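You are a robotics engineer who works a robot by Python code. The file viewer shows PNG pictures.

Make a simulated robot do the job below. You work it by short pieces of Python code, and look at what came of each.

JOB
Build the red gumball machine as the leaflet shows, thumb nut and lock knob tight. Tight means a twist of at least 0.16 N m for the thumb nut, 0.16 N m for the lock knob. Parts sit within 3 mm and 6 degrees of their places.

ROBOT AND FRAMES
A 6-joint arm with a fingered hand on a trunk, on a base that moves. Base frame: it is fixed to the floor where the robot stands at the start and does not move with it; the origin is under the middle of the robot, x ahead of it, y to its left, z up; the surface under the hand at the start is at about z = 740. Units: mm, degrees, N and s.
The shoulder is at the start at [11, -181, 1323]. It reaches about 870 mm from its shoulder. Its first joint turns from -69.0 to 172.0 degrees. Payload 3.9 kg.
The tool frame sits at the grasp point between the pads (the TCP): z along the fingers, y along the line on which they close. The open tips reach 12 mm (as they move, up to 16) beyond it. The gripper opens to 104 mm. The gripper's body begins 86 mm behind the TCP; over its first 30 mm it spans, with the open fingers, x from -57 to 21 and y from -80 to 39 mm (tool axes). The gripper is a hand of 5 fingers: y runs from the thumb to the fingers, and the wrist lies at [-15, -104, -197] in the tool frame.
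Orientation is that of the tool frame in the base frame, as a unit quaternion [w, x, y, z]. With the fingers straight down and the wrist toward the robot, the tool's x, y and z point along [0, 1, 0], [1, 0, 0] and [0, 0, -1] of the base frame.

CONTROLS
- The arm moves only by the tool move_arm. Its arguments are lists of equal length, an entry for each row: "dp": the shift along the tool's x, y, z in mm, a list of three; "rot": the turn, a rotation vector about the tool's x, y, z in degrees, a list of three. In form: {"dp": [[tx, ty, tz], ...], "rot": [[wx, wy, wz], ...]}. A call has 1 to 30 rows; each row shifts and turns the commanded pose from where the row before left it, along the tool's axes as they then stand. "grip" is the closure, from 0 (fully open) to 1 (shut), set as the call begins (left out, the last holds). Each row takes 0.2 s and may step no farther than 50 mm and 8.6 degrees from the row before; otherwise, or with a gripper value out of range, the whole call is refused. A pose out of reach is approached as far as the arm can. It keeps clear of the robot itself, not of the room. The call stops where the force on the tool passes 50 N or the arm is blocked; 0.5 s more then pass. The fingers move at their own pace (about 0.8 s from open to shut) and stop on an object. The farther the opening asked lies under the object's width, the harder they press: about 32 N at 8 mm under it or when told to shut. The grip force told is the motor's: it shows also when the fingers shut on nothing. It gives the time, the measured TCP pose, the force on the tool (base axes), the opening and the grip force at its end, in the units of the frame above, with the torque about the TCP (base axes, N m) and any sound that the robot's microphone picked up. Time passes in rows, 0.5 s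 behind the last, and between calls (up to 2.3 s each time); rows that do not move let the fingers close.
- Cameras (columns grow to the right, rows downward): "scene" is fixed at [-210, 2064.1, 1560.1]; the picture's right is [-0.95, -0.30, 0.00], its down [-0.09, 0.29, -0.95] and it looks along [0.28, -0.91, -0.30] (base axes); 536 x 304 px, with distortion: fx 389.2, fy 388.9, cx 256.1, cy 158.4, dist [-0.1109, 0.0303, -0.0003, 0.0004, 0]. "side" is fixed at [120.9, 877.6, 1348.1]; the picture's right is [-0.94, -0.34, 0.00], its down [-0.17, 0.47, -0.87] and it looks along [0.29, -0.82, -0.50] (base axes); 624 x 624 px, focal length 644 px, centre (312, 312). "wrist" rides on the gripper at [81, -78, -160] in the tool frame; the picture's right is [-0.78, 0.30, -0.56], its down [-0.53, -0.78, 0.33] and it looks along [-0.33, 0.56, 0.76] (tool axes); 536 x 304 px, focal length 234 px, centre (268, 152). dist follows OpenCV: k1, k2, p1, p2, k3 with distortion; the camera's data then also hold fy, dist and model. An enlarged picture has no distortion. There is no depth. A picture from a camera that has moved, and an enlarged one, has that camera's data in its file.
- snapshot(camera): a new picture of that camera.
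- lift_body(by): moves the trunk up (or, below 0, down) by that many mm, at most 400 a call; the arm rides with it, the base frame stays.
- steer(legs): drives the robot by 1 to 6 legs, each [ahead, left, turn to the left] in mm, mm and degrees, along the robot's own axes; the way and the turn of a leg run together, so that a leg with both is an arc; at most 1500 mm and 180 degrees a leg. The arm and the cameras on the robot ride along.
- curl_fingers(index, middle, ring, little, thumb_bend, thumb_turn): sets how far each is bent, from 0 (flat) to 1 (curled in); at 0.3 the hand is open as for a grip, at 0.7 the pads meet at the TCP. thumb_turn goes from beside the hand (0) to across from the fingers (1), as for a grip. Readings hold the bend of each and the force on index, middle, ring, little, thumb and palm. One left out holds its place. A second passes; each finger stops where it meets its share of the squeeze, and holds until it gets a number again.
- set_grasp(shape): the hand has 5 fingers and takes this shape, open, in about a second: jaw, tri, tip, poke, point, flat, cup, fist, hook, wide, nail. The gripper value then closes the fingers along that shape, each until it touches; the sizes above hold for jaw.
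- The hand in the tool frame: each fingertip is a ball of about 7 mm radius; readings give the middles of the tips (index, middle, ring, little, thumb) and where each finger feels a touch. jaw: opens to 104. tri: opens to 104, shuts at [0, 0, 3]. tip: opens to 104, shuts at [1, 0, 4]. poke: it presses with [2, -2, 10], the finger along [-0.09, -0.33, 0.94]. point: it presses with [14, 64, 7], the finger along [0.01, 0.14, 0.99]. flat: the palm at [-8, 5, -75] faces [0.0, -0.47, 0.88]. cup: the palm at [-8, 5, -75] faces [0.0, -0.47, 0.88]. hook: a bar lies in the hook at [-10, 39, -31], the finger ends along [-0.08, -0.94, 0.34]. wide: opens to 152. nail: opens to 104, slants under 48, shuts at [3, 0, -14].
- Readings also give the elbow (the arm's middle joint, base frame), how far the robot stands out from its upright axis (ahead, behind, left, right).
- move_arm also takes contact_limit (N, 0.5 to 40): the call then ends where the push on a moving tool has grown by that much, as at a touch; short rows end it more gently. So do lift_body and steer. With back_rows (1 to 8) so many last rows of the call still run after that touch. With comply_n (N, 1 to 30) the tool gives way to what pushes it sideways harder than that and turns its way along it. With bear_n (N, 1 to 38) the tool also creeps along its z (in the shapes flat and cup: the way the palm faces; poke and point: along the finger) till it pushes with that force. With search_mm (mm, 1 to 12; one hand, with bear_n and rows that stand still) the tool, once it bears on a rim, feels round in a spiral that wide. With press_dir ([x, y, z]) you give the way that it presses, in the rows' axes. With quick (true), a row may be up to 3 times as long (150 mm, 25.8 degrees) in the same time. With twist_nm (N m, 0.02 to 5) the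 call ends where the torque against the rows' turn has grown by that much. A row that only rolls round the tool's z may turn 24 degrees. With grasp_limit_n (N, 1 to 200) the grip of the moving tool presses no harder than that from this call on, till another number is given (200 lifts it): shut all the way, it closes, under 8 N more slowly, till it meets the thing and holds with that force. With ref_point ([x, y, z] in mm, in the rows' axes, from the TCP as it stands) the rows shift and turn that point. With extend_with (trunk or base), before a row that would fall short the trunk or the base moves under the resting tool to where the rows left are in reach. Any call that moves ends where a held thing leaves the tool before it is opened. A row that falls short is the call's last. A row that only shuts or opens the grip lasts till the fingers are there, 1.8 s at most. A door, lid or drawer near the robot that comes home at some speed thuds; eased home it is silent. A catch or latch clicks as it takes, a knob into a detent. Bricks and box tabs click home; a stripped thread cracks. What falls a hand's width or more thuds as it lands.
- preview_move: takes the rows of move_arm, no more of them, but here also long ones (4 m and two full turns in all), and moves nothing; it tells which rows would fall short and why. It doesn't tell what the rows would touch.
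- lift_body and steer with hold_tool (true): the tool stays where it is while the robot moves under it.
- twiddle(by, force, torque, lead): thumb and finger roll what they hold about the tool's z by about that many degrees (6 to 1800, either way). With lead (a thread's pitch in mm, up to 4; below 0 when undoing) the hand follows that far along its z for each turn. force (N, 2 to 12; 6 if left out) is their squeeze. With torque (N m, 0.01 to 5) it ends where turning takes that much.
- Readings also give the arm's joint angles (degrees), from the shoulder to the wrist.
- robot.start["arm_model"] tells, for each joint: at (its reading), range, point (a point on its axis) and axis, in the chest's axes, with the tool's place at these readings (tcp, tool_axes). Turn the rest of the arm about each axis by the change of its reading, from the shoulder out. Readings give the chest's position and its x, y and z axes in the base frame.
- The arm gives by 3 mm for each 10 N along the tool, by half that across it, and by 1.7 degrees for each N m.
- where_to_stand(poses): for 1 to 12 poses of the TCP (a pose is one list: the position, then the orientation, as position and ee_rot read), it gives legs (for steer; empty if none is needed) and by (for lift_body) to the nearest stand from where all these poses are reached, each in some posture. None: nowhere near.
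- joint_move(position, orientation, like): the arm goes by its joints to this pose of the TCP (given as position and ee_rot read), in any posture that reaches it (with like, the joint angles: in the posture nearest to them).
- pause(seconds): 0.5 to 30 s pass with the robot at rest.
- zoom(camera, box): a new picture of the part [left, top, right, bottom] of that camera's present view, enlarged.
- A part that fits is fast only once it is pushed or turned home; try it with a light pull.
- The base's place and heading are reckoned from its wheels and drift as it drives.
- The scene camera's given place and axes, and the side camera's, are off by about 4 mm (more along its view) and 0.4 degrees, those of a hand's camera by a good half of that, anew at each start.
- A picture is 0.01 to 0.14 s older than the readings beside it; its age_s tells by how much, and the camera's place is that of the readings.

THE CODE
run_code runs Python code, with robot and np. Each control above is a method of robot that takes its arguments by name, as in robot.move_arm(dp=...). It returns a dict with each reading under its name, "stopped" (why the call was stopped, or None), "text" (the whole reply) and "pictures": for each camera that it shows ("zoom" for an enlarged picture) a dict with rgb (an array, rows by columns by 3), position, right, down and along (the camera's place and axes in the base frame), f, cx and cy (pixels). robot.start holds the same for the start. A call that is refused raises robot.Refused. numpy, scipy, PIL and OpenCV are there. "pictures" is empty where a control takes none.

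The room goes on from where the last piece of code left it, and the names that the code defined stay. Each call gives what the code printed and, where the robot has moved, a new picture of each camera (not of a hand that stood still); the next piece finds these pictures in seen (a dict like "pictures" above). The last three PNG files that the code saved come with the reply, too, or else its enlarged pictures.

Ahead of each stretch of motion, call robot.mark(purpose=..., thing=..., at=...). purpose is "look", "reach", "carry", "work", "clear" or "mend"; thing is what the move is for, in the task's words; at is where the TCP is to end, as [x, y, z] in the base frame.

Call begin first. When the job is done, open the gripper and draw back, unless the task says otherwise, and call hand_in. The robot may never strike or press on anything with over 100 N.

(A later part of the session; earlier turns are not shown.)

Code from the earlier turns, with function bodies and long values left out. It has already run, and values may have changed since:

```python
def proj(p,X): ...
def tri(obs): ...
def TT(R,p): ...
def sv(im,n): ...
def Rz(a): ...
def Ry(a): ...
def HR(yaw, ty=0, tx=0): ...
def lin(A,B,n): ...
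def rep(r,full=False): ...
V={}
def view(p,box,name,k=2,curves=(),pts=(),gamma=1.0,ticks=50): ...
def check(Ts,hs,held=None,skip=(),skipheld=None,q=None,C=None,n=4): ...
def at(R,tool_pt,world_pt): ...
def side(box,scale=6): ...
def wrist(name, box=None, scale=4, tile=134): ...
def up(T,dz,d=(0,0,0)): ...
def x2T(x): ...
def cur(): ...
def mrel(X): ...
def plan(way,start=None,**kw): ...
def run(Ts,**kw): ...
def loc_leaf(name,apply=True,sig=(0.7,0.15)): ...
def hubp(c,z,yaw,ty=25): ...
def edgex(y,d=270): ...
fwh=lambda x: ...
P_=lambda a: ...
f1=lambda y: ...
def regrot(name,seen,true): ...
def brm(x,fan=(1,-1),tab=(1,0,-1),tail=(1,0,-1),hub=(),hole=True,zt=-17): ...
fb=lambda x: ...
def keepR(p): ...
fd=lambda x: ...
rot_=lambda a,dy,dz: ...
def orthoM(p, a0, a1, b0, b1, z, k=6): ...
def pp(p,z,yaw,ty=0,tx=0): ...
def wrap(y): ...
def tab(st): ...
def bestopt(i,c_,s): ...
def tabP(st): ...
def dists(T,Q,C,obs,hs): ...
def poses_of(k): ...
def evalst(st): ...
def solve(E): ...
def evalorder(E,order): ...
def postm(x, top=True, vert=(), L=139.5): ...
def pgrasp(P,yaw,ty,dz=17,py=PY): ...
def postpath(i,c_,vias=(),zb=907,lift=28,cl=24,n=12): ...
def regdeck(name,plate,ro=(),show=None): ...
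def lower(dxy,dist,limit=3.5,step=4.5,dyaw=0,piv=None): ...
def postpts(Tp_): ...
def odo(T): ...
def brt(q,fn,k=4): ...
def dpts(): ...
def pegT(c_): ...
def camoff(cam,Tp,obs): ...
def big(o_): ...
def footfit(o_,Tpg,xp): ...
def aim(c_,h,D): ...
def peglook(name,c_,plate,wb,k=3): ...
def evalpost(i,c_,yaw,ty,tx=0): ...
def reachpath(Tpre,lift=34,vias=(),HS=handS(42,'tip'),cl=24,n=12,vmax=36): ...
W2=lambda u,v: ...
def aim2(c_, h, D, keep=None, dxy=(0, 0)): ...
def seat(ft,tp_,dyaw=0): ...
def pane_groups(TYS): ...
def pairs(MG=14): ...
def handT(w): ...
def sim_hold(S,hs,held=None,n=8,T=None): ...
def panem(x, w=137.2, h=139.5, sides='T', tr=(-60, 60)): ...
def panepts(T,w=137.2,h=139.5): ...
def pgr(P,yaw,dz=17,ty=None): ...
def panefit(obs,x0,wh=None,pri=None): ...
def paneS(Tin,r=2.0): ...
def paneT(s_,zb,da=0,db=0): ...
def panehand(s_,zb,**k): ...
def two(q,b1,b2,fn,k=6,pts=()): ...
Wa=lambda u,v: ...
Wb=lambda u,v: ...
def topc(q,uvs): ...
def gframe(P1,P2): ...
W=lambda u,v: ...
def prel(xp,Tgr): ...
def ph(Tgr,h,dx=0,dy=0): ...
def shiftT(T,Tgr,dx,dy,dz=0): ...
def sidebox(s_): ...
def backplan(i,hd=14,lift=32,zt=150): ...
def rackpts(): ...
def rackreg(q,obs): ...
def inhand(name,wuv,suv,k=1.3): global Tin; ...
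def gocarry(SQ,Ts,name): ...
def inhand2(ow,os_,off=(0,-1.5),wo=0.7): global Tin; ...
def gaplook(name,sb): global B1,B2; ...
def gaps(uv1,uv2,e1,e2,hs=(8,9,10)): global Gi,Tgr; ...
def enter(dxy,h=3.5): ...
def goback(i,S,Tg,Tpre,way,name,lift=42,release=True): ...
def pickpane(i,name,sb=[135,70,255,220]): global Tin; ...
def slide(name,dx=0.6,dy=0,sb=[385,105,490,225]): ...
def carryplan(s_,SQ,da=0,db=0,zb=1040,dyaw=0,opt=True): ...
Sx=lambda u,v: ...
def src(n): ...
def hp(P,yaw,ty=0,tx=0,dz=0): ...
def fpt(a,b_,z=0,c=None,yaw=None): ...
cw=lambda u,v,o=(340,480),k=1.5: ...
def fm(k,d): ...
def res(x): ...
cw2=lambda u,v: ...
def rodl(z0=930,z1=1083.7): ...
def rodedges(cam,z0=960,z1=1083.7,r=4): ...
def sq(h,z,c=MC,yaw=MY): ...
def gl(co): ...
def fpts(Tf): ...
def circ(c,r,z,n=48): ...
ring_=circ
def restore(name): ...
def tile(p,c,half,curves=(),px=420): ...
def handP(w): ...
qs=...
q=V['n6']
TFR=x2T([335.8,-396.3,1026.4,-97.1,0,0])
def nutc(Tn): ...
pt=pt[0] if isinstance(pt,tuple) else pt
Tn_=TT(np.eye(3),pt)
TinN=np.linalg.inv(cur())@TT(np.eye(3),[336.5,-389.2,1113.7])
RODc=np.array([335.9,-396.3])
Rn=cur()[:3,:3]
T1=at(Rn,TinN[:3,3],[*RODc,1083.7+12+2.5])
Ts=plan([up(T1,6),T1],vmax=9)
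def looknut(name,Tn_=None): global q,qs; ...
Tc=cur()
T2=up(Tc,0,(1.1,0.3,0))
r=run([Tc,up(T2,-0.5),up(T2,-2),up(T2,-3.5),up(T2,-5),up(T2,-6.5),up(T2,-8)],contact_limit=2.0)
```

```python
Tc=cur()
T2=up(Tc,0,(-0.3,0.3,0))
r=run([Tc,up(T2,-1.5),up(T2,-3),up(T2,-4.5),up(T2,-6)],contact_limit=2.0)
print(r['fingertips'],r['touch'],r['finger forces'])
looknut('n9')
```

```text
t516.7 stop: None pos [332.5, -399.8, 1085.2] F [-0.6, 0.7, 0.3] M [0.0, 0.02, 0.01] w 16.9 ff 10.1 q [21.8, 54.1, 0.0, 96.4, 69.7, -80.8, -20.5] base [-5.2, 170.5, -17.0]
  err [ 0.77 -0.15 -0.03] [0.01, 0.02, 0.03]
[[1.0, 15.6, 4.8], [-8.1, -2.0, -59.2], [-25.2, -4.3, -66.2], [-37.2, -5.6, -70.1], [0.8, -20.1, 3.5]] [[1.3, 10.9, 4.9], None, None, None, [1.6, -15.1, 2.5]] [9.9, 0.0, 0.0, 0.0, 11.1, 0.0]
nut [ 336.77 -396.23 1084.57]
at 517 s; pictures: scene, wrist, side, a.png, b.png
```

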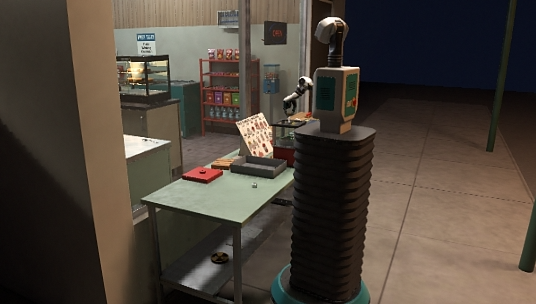

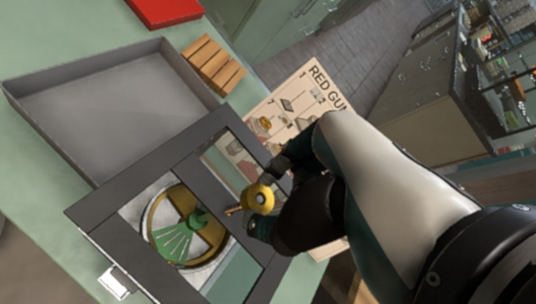

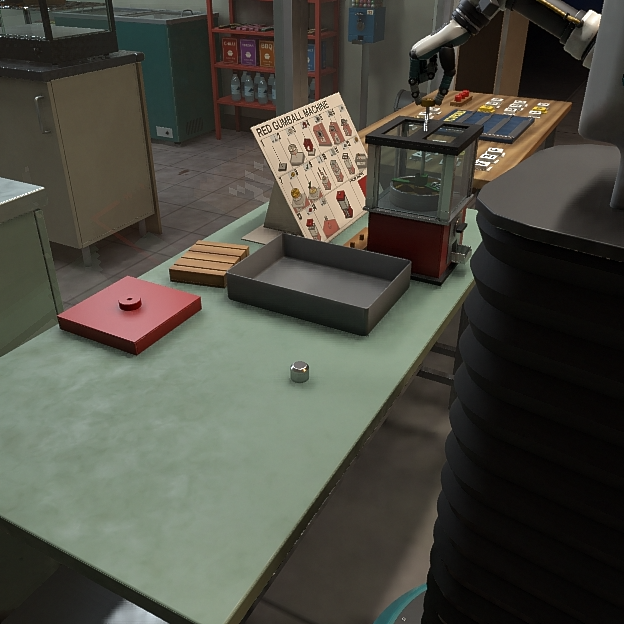

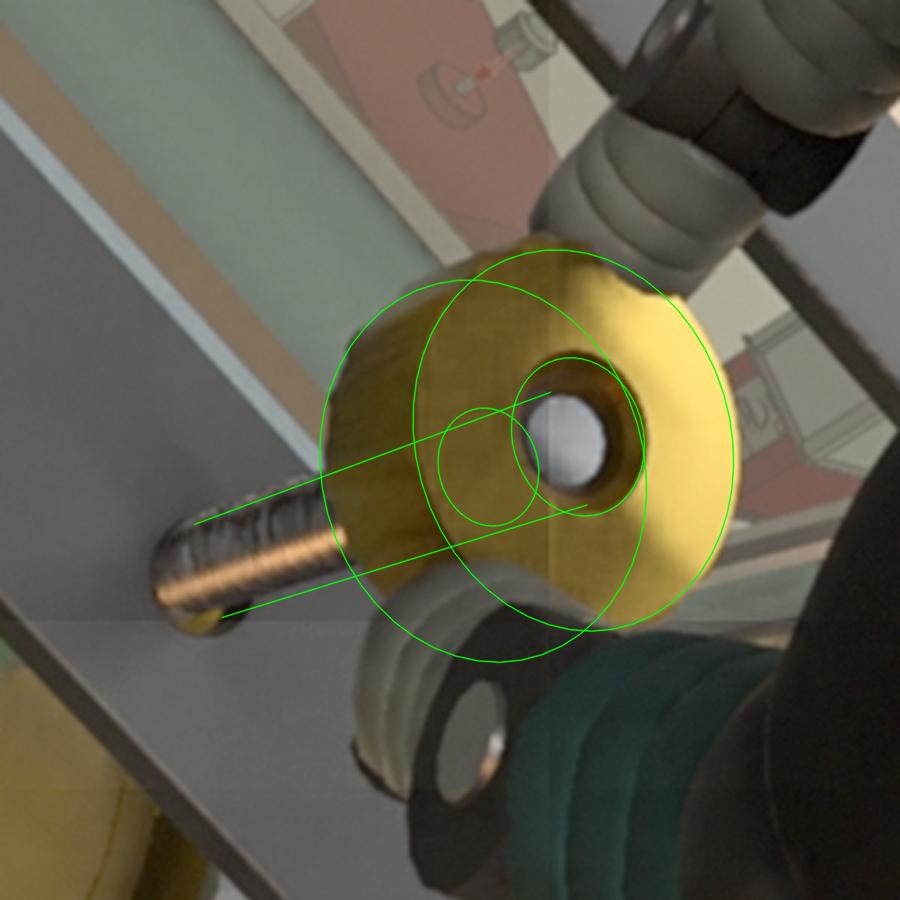

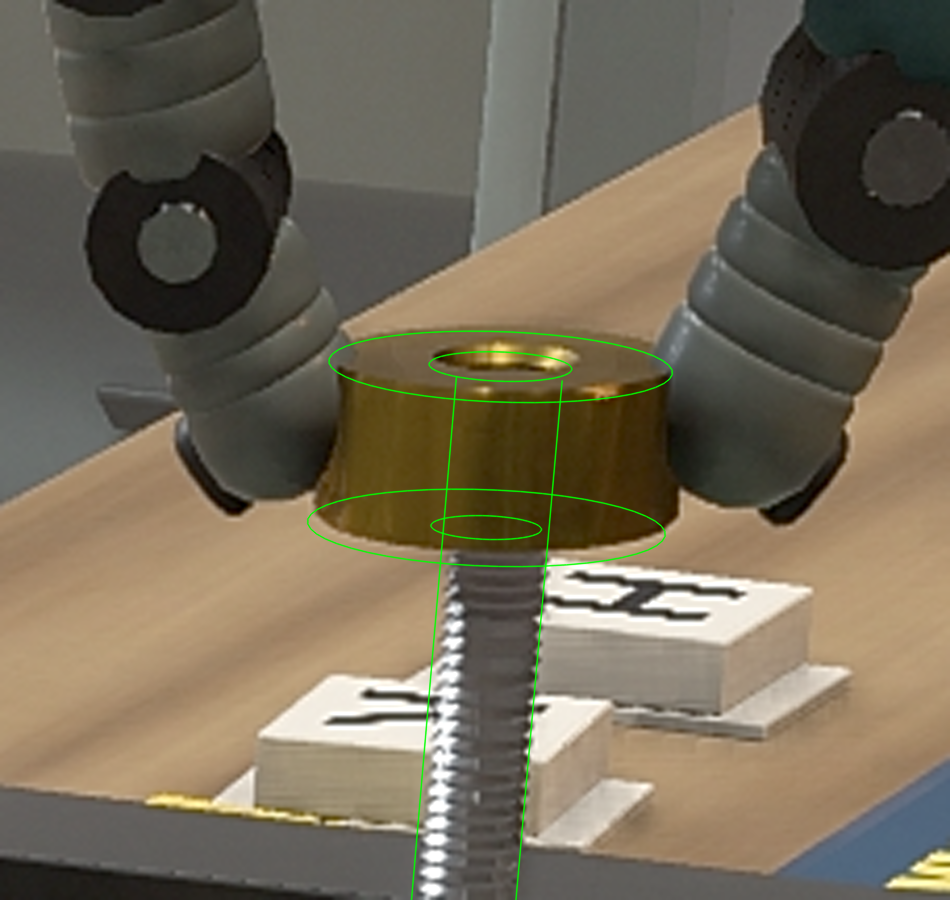

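```python
Tc=cur();PIN=np.array([0.9,-2.2,4.2]);p0=(Tc@np.r_[PIN,1])[:3];print(p0)
yaw0=np.degrees(np.arctan2(Tc[1,1],Tc[0,1]))
zs=np.arange(p0[2]-4,1033,-4.0)
Ts=[Tc]+[at(Tc[:3,:3]@Ry(min(7,(p0[2]-z)*7/28)),PIN,[p0[0]-0.4,p0[1]+0.1,z]) for z in zs]
print(HR(0,7)-HR(0,0)@Ry(7))
check(Ts,handP(26),skip=())
r=run(Ts,contact_limit=2.5)
print(r['fingertips'],r['touch'],r['finger forces'])
looknut('n10',TT(np.eye(3),[*RODc,(cur()@np.r_[PIN,1])[2]+3.6]))
qq=side([395,50,465,150]);sv(qq['rgb'],'c.png')
```

```text
[ 336.97 -395.95 1081.27]
[[0. 0. 0.]
 [0. 0. 0.]
 [0. 0. 0.]]
rows 12 ikerr 0.0 margin 32 maxstep 1 min|q6| 81 qend [ 23.  50.  86.  72. -81. -27.] [(0.8, 'h:topframe', 12), (2.9, 'h:rod', 11), (50.1, 'h:gB', 12), (54.9, 'h:gF', 12)]
t519.6 stop: stopped in row 12: the force on the tool changed by as much as was asked; the commanded pose now lies on the row's line, as far along as the tool got pos [331.5, -399.2, 1044.9] F [0.0, -1.1, 0.7] M [-0.04, -0.01, -0.02] w 17.6 ff 9.7 q [23.0, 50.6, 0.0, 87.8, 72.6, -81.4, -25.0] base [-5.2, 170.5, -17.0]
  err [-1.21  0.84  7.14] [0.06, 0.13, -0.19]
[[1.0, 15.6, 4.8], [-8.1, -2.0, -59.2], [-25.2, -4.3, -66.2], [-37.2, -5.6, -70.1], [0.8, -20.1, 3.5]] [[1.9, 10.5, 5.0], None, None, None, [1.0, -15.1, 2.7]] [10.1, 0.0, 0.0, 0.0, 11.1, 0.1]
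nut [ 335.9  -396.3  1044.02]
at 520 s; pictures: scene, wrist, side, a.png, b.png, c.png
```

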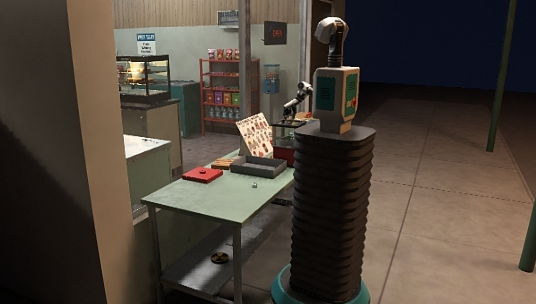

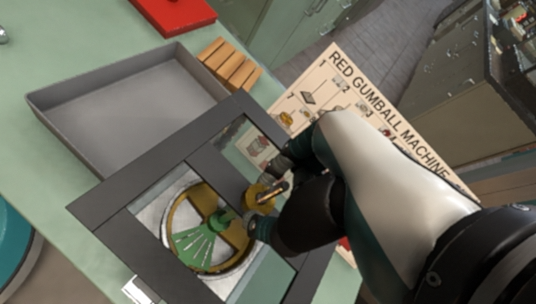

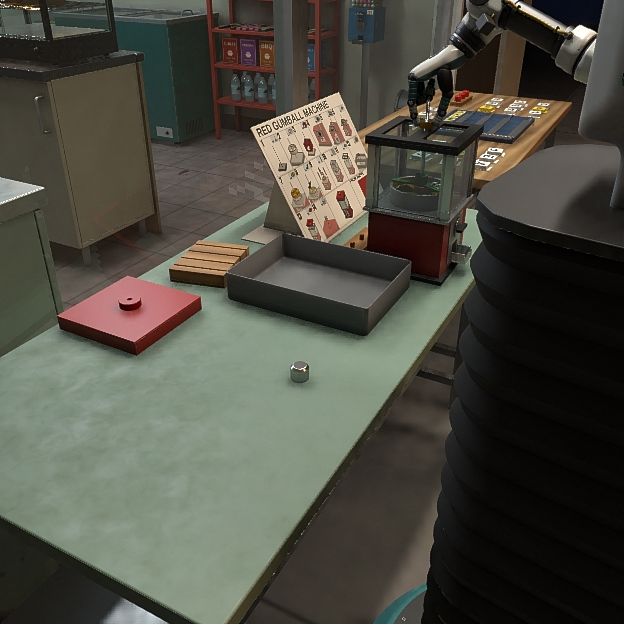

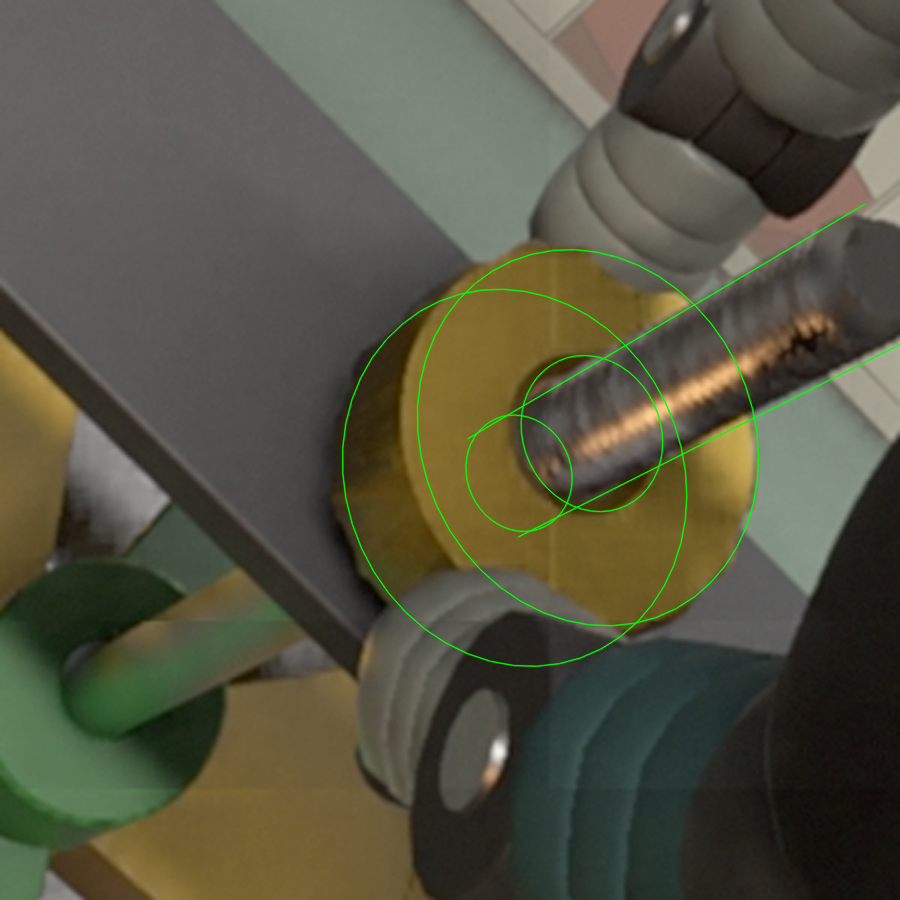

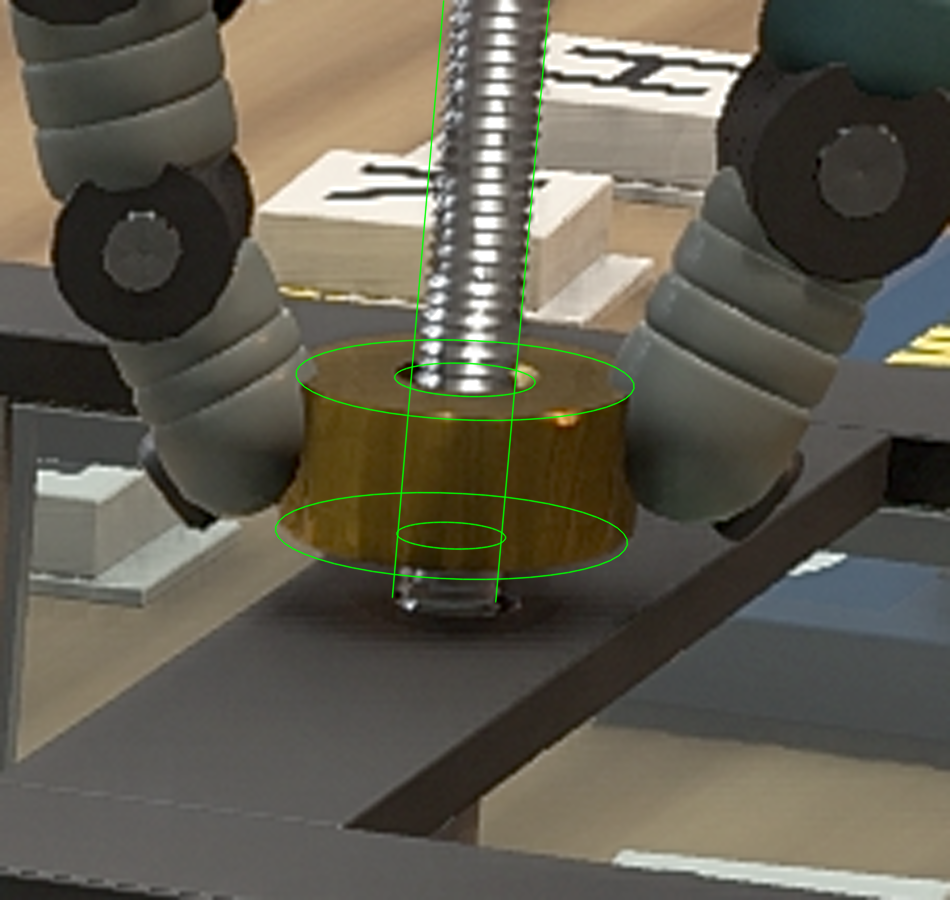

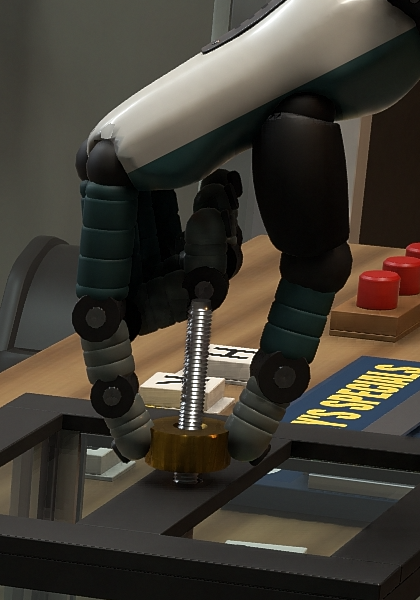

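```python
robot.mark(purpose='work',thing='thumb nut',at=odo(up(cur(),-5.7)))
r=rep(robot.twiddle(by=720,lead=1.25,torque=0.22,force=6),full=True)
looknut('n11',TT(np.eye(3),[*RODc,1044.1-2.5]))
```

```text
t557.6 stop: None pos [332.0, -398.4, 1042.8] F [-0.1, 0.1, -0.2] M [0.01, 0.04, 0.01] w 23.8 ff 0.0 q [22.6, 50.6, 0.0, 88.0, 72.7, -81.2, -25.0] base [-5.2, 170.5, -17.0]
time_s: 557.6
position: [332.0, -398.4, 1042.8]
ee_rot: [-0.047, 0.635, 0.77, 0.038]
force: [-0.1, 0.1, -0.2]
moment: [0.01, 0.04, 0.01]
width: 23.8
finger_force: 0.0
shape: tip
bend: [0.6, 0.96, 0.98, 0.98, 0.6, 1.0]
finger forces: [0.0, 0.1, 0.1, 0.1, 0.0, 0.1]
fingertips: [[6.4, 19.1, 4.8], [-7.7, -4.1, -52.1], [-24.5, -4.9, -59.7], [-37.2, -7.0, -65.2], [-5.1, -23.0, 3.6]]
joint angles: [22.6, 50.6, 0.0, 88.0, 72.7, -81.2, -25.0]
elbow: [-18.2, -281.1, 1166.7]
trunk travel left (down, up): [-451.0, 6.0]
robot x, y, heading: [-5.2, 170.5, -17.0]
stands out: [545.0, 309.0, 284.0, 575.0]
chest position: [-31.5, 177.1, 1350.1]
chest axes: [[0.9556, -0.2947, -0.0006], [0.2947, 0.9556, 0.0019], [0.0, -0.002, 1.0]]
stops so far: 1, the hardest at 56 N
fingers rolled: 722.0
strokes: 19
nut [ 335.9 -396.3 1041.6]
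at 558 s; pictures: scene, wrist, side, a.png, b.png
```

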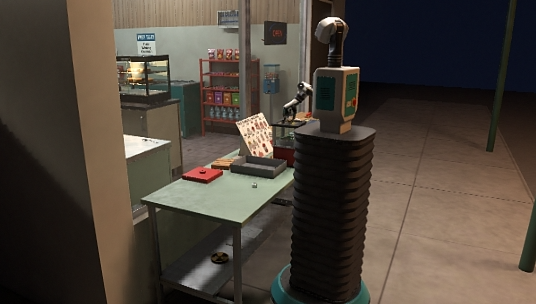

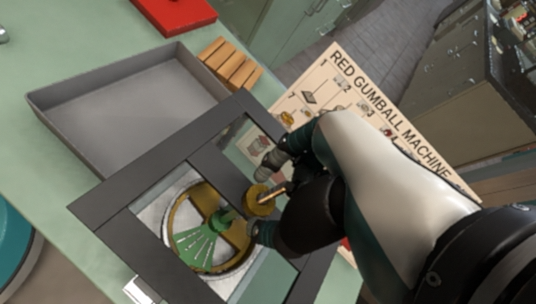

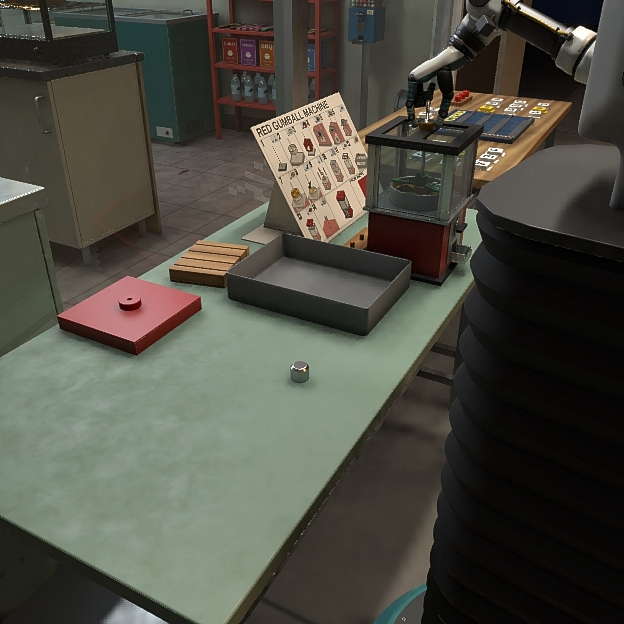

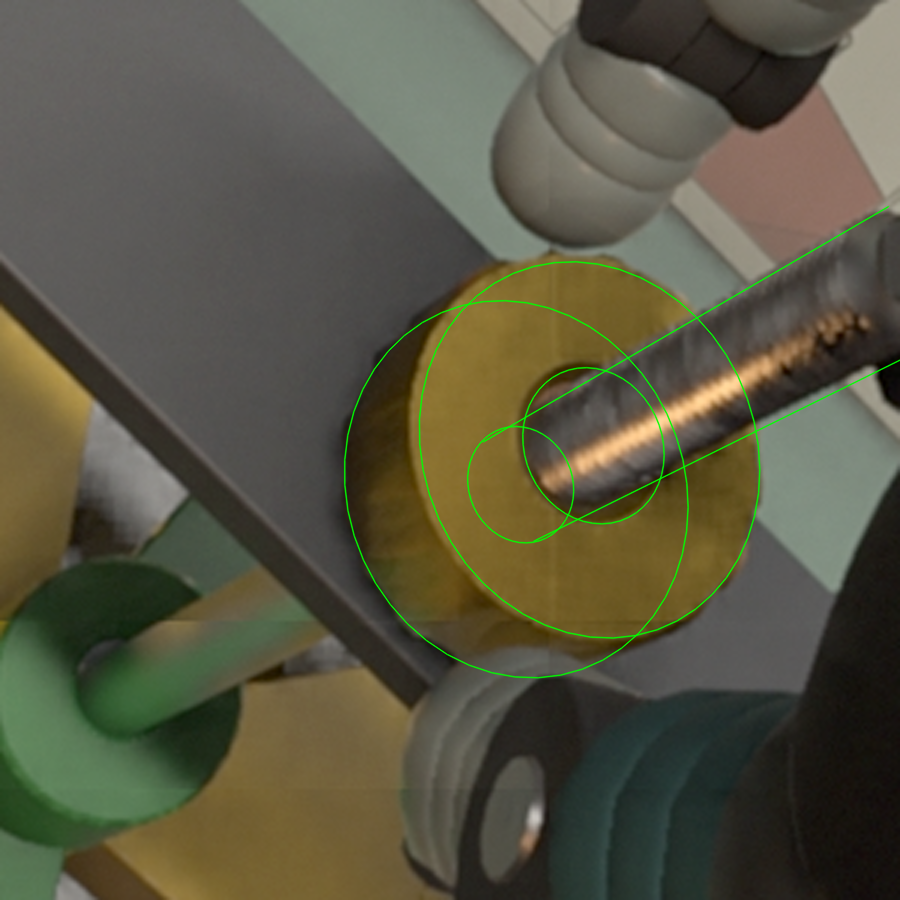

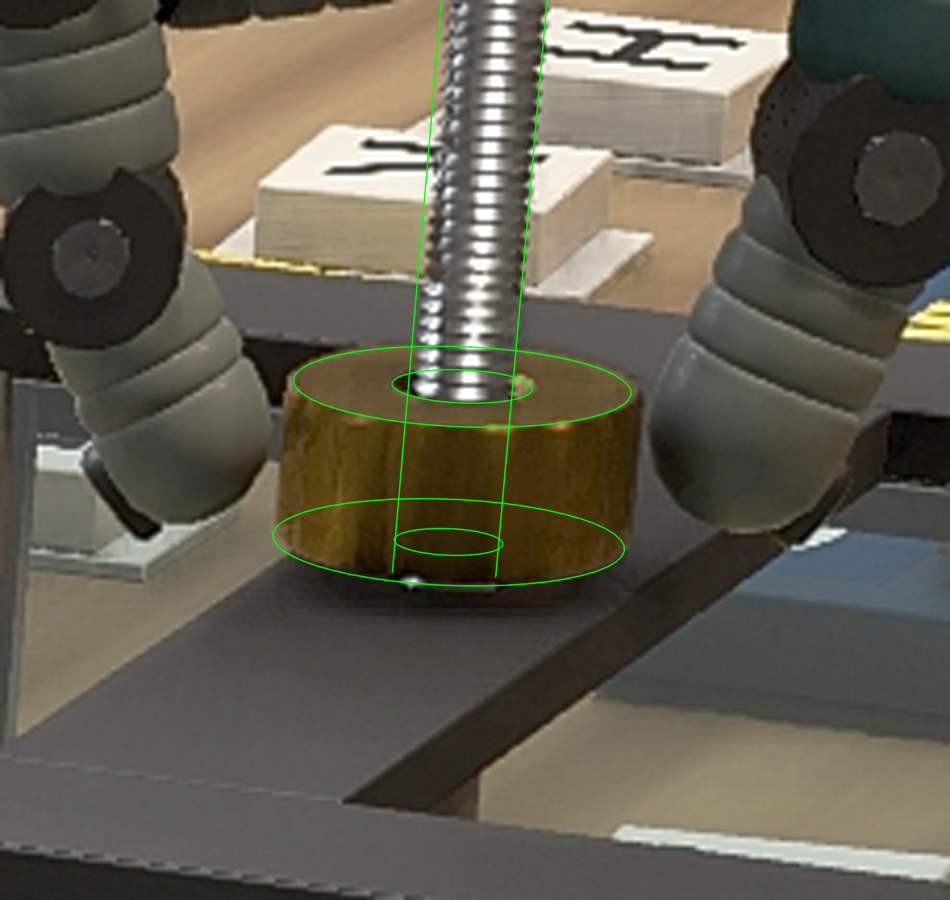

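```python
r=rep(robot.twiddle(by=1130,lead=1.25,torque=0.24,force=6),full=True)
looknut('n12',TT(np.eye(3),[*RODc,1038.5]))
```

```text
t612.6 stop: the twist at the wrist rose to the torque asked for pos [331.9, -397.1, 1040.3] F [-0.5, -1.3, -0.5] M [0.08, -0.03, 0.01] w 31.8 ff 0.2 q [18.9, 37.1, 0.0, 101.4, 23.6, -91.2, 37.2] base [-5.2, 170.5, -17.0]
time_s: 612.6
position: [331.9, -397.1, 1040.3]
ee_rot: [-0.065, 0.937, 0.344, 0.015]
force: [-0.5, -1.3, -0.5]
mean force: [-0.63, -1.12, -0.61]
moment: [0.08, -0.03, 0.01]
width: 31.8
finger_force: 0.2
shape: tip
bend: [0.58, 1.0, 1.0, 1.0, 0.57, 1.0]
finger forces: [0.0, 1.7, 0.0, 0.0, 0.1, 0.0]
fingertips: [[0.3, 22.5, 3.4], [-9.9, -1.5, -59.0], [-26.2, -3.5, -65.9], [-37.5, -5.3, -71.0], [-3.5, -25.5, 3.9]]
touch: [-, [-2.7, -4.2, -39.9], -, -, -]
joint angles: [18.9, 37.1, 0.0, 101.4, 23.6, -91.2, 37.2]
elbow: [5.1, -231.6, 1107.6]
trunk travel left (down, up): [-451.0, 6.0]
robot x, y, heading: [-5.2, 170.5, -17.0]
stands out: [536.0, 309.0, 284.0, 519.0]
chest position: [-31.5, 177.1, 1350.1]
chest axes: [[0.9556, -0.2948, -0.0006], [0.2948, 0.9556, 0.0019], [0.0, -0.002, 1.0]]
stops so far: 1, the hardest at 56 N
fingers rolled: 758.0
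strokes: 20
stopped: the twist at the wrist rose to the torque asked for
nut [ 335.9 -396.3 1038.5]
at 613 s; pictures: scene, wrist, side, a.png, b.png
```

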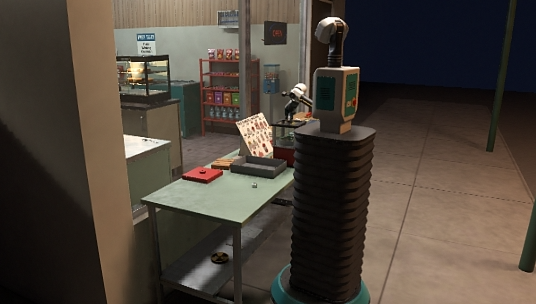

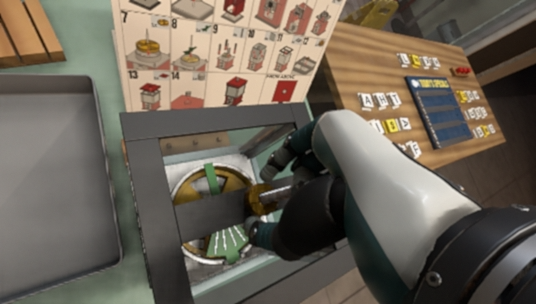

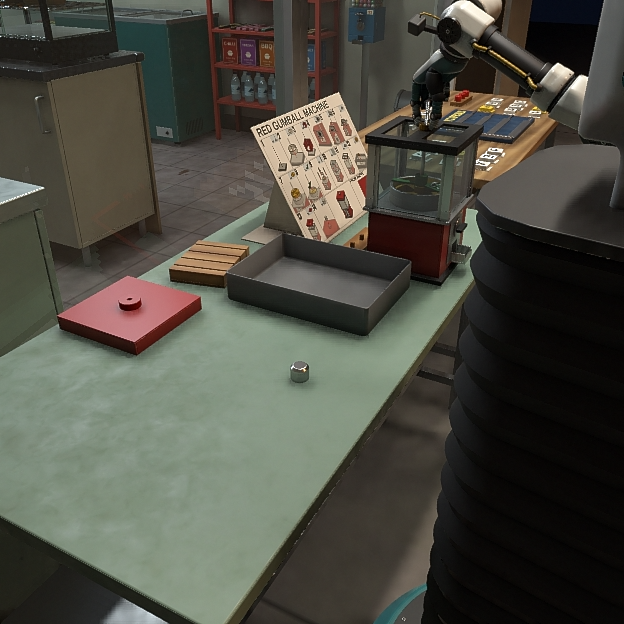

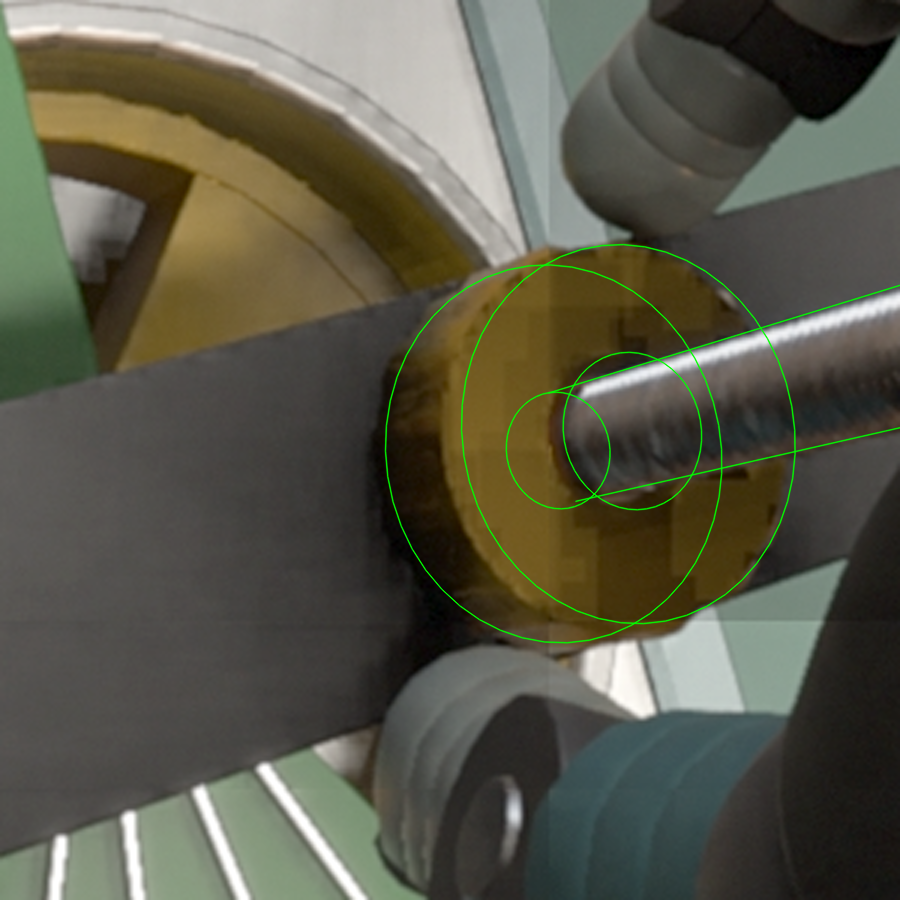

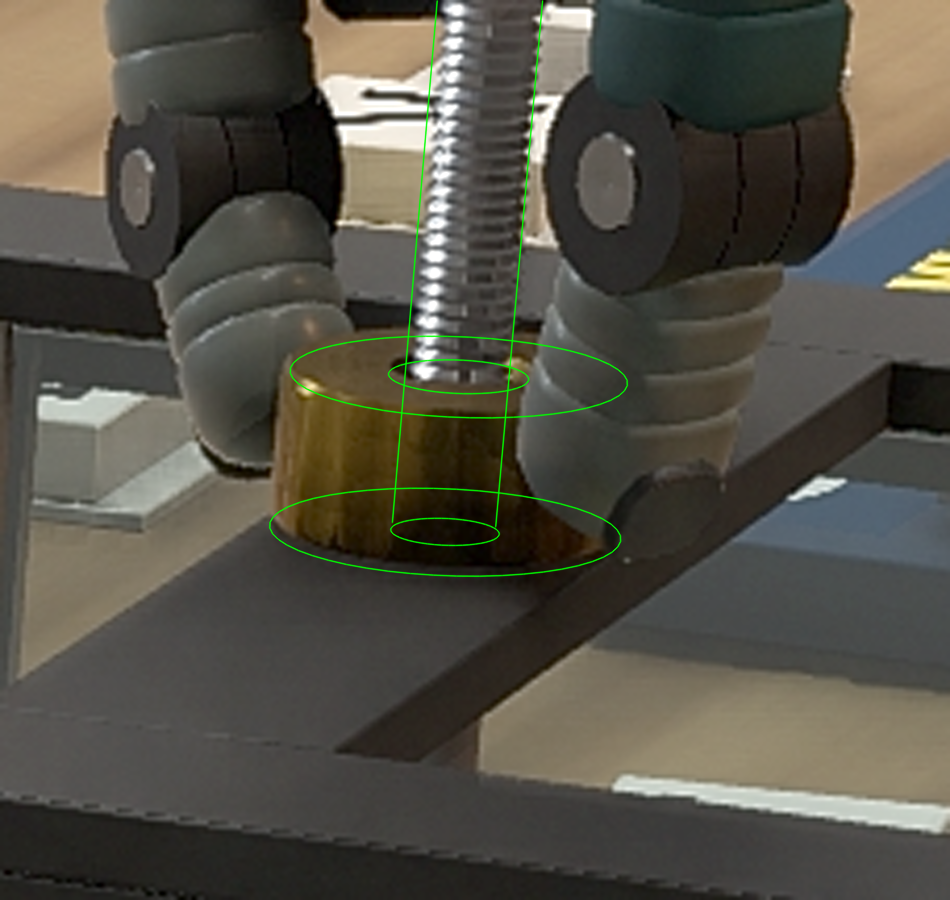

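```python
Tc=cur();print(Tc)
for nm,p in [('idx nail',[0,21,12.5]),('thumb nail',[0,-24,12])]:
    P=(Tc@np.r_[p,1])[:3];print(nm,P,mrel(P))
qs=side([340,80,510,210]);view(qs,[0,0,1020,780],'c.png',k=1.3,gamma=0.7,pts=fpts(TFR))
```

```text
[[   0.76    0.65   -0.02  338.32]
 [   0.64   -0.75    0.13 -394.32]
 [   0.07   -0.11   -0.99 1039.71]
 [   0.      0.      0.      1.  ]]
idx nail [ 351.74 -408.49 1025.  ] [  17.1  -10.3 1025. ]
thumb nail [ 322.56 -374.67 1030.47] [ -16.5   19.1 1030.5]
at 613 s; pictures: c.png
```

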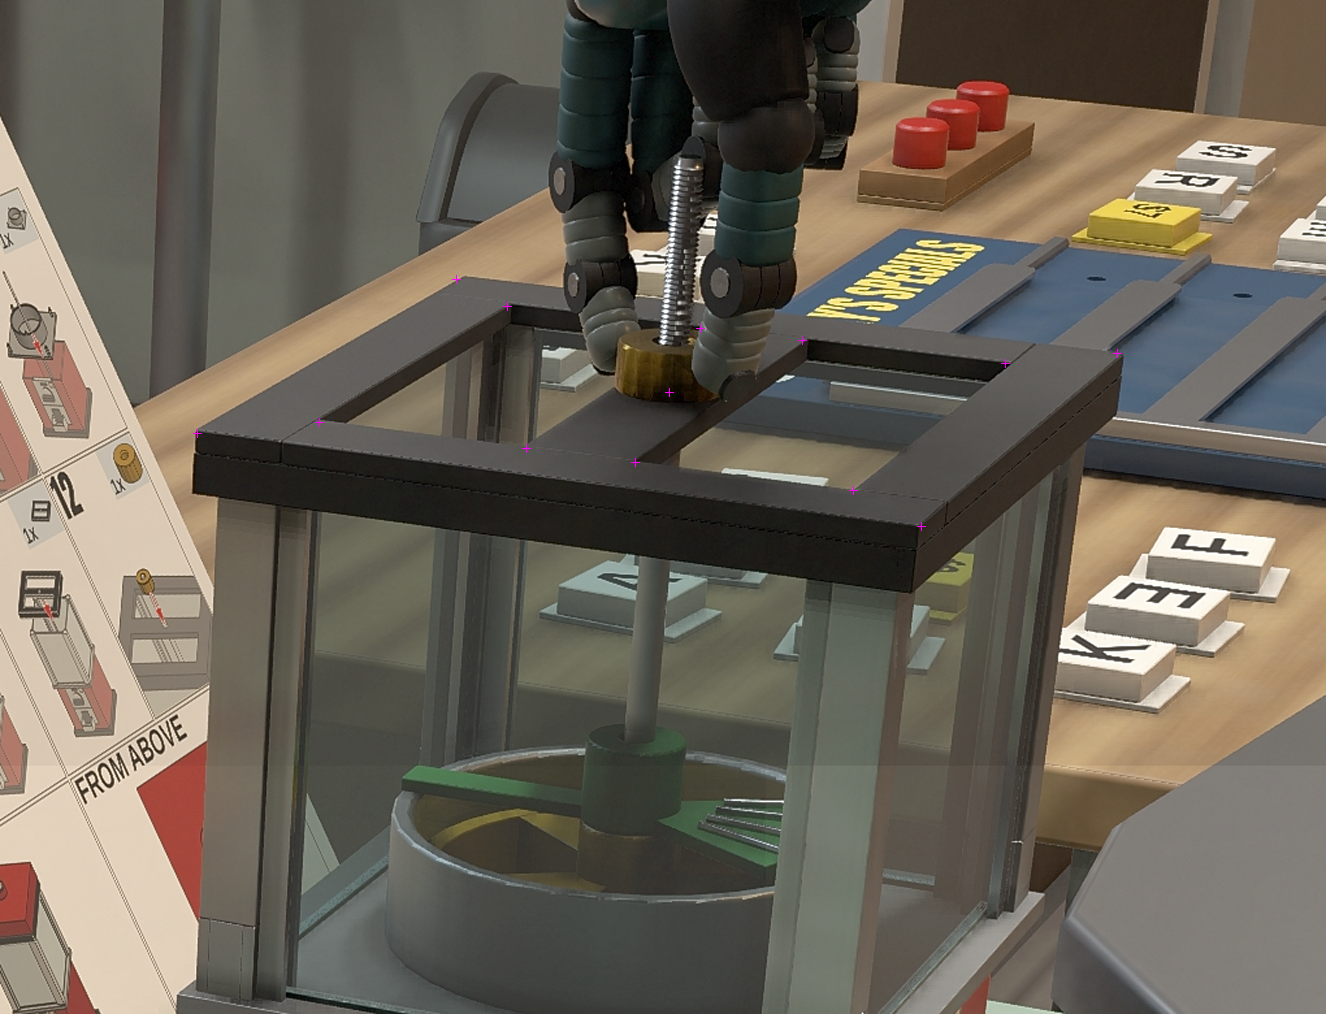

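```python
T11=V['n11']['T'];Pax=np.array([335.9,-396.3,1035.5])
def rotz_about(T,ang,P): return TT(np.eye(3),P)@TT(Rz(ang),[0,0,0])@TT(np.eye(3),-np.array(P))@T
Tb=rotz_about(up(T11,-2.3),4,Pax);Tb[:2,3]+=[-0.3,0.5]
print(np.linalg.inv(Tb)@np.r_[Pax,1])
Ta=up(Tc,2.5)
Ts=[Tc]+lin(Ta,Tb,9);check(Ts,handP(36))
print([ (np.linalg.inv(T)@np.r_[Pax,1])[:3].round(1).tolist() for T in Ts])
robot.mark(purpose='work',thing='thumb nut',at=odo(Tb))
r=run(Ts,grip=0.64,contact_limit=8);print(r['fingertips'],r['finger forces'])
looknut('n13',TT(np.eye(3),[*RODc,1039]))
```

```text
[-1.72 -2.24  4.65  1.  ]
rows 9 ikerr 0.0 margin 24 maxstep 9 min|q6| 77 qend [ 25.  50.  85.  74. -84. -30.] [(-1.5, 'h:rod', 0), (0.2, 'h:topframe', 0), (45.2, 'h:gB', 4), (49.1, 'h:gF', 6)]
[[-3.4, 0.4, 4.0], [-3.6, 0.2, 6.2], [-3.5, -0.2, 6.0], [-3.3, -0.6, 5.8], [-3.1, -1.0, 5.6], [-2.9, -1.3, 5.4], [-2.6, -1.6, 5.2], [-2.4, -1.9, 5.0], [-2.0, -2.1, 4.9], [-1.7, -2.2, 4.7]]
t615.5 stop: None pos [331.6, -398.0, 1042.4] F [-0.5, -0.3, -0.4] M [-0.02, 0.0, 0.01] w 37.5 ff 0.1 q [24.7, 49.6, 0.0, 85.5, 73.5, -83.9, -29.9] base [-5.2, 170.5, -17.0]
pose/cam differ [0.59 2.85 2.83]
  err [-0.35 -1.31  0.95] [-0.13, 0.07, -0.01]
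[[0.8, 25.8, 3.7], [-8.6, -3.7, -47.3], [-25.3, -6.5, -55.1], [-35.6, -8.1, -62.6], [-1.1, -26.9, 3.3]] [0.0, 0.1, 0.0, 0.1, 0.0, 0.0]
pose/cam differ [0.59 2.85 2.83]
pose/cam differ [0.59 2.85 2.83]
nut [ 335.9 -396.3 1039. ]
at 616 s; pictures: scene, wrist, side, a.png, b.png
```

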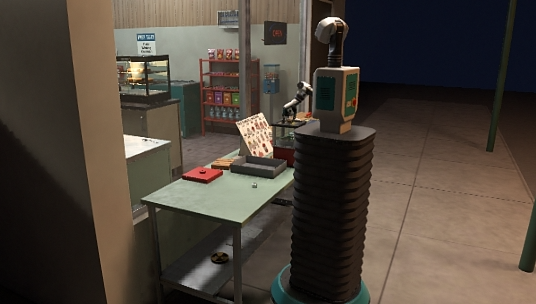

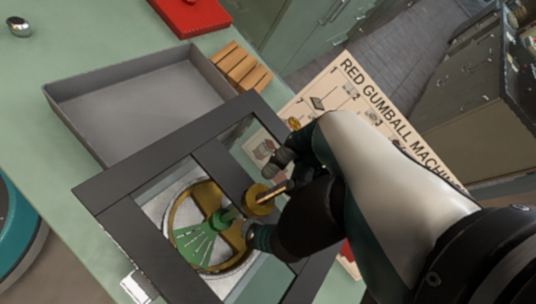

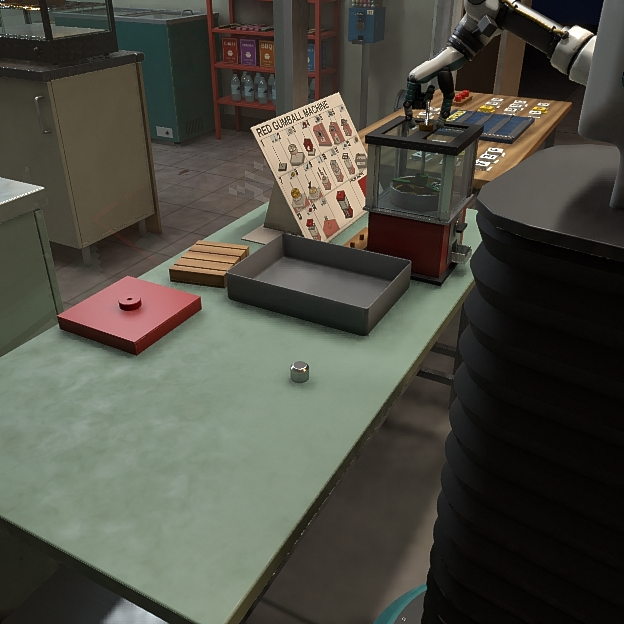

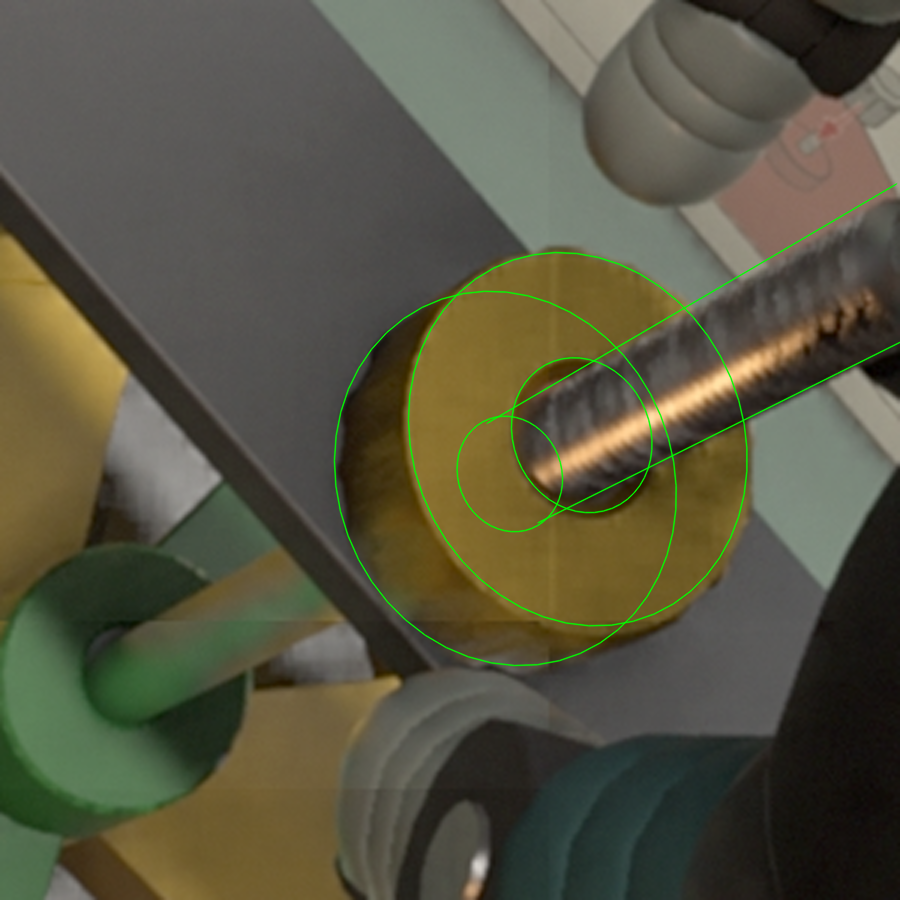

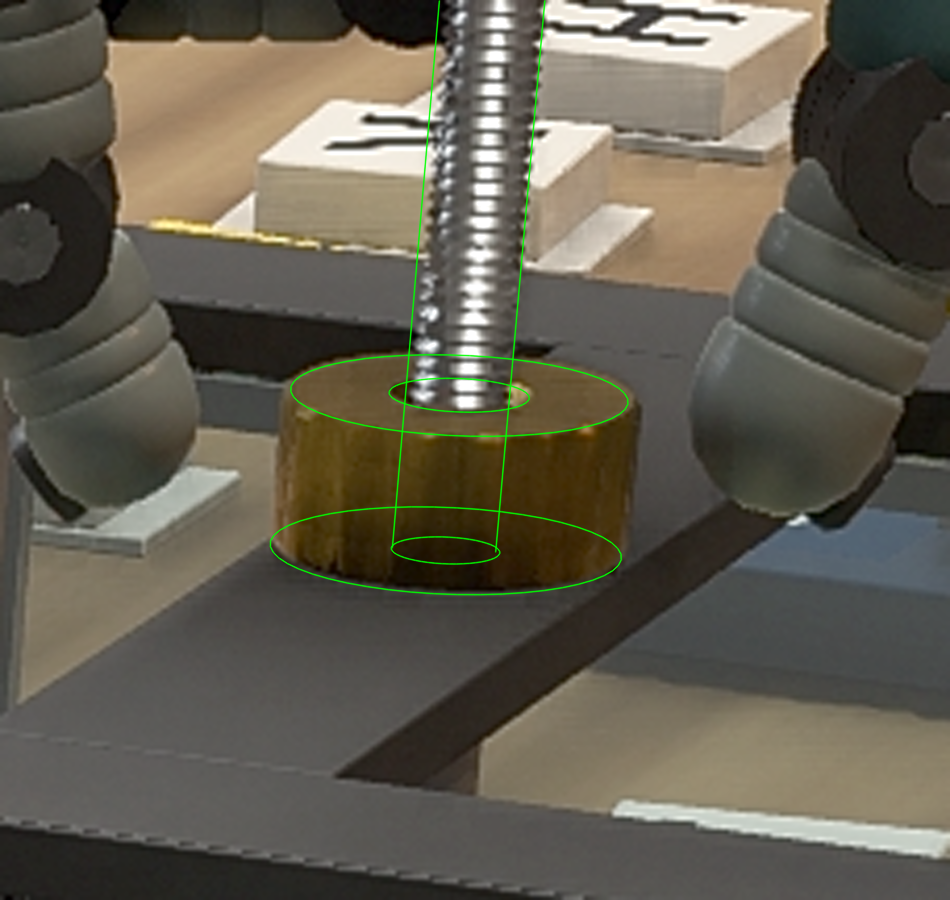

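```python
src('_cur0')
Tc=cur();Pax=np.array([335.7,-396.4,1034.6]);print(np.linalg.inv(Tc)@np.r_[Pax,1])
Tb=at(Tc[:3,:3],[0.4,-1.6,4.0],Pax)
r=run([Tc,lin(Tc,Tb,2)[0],Tb,Tb,Tb,Tb],grip=1,grasp_limit_n=24)
print(r['fingertips'],r['touch'],r['finger forces'],r.get('mean force'));print(np.linalg.inv(cur())@np.r_[Pax,1])
looknut('n14',TT(np.eye(3),[*RODc,1039]))
```

```text
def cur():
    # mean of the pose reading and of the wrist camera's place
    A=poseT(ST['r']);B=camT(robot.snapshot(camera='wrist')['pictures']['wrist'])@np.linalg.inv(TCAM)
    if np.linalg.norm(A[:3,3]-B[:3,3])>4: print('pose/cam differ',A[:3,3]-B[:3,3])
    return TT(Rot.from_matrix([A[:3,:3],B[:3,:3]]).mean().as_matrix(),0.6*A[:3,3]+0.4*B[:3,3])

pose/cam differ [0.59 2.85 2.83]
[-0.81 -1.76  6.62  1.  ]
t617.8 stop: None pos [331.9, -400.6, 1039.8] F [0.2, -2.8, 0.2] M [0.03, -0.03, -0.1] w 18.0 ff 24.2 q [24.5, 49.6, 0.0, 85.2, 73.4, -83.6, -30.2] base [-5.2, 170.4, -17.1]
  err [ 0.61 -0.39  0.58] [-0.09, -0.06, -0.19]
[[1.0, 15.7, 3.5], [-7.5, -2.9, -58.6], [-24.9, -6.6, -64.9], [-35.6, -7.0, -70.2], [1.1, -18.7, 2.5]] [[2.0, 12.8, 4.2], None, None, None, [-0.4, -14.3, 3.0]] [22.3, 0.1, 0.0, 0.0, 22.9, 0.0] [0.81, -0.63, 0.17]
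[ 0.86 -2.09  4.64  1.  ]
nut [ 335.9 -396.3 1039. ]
at 618 s; pictures: scene, wrist, side, a.png, b.png
```

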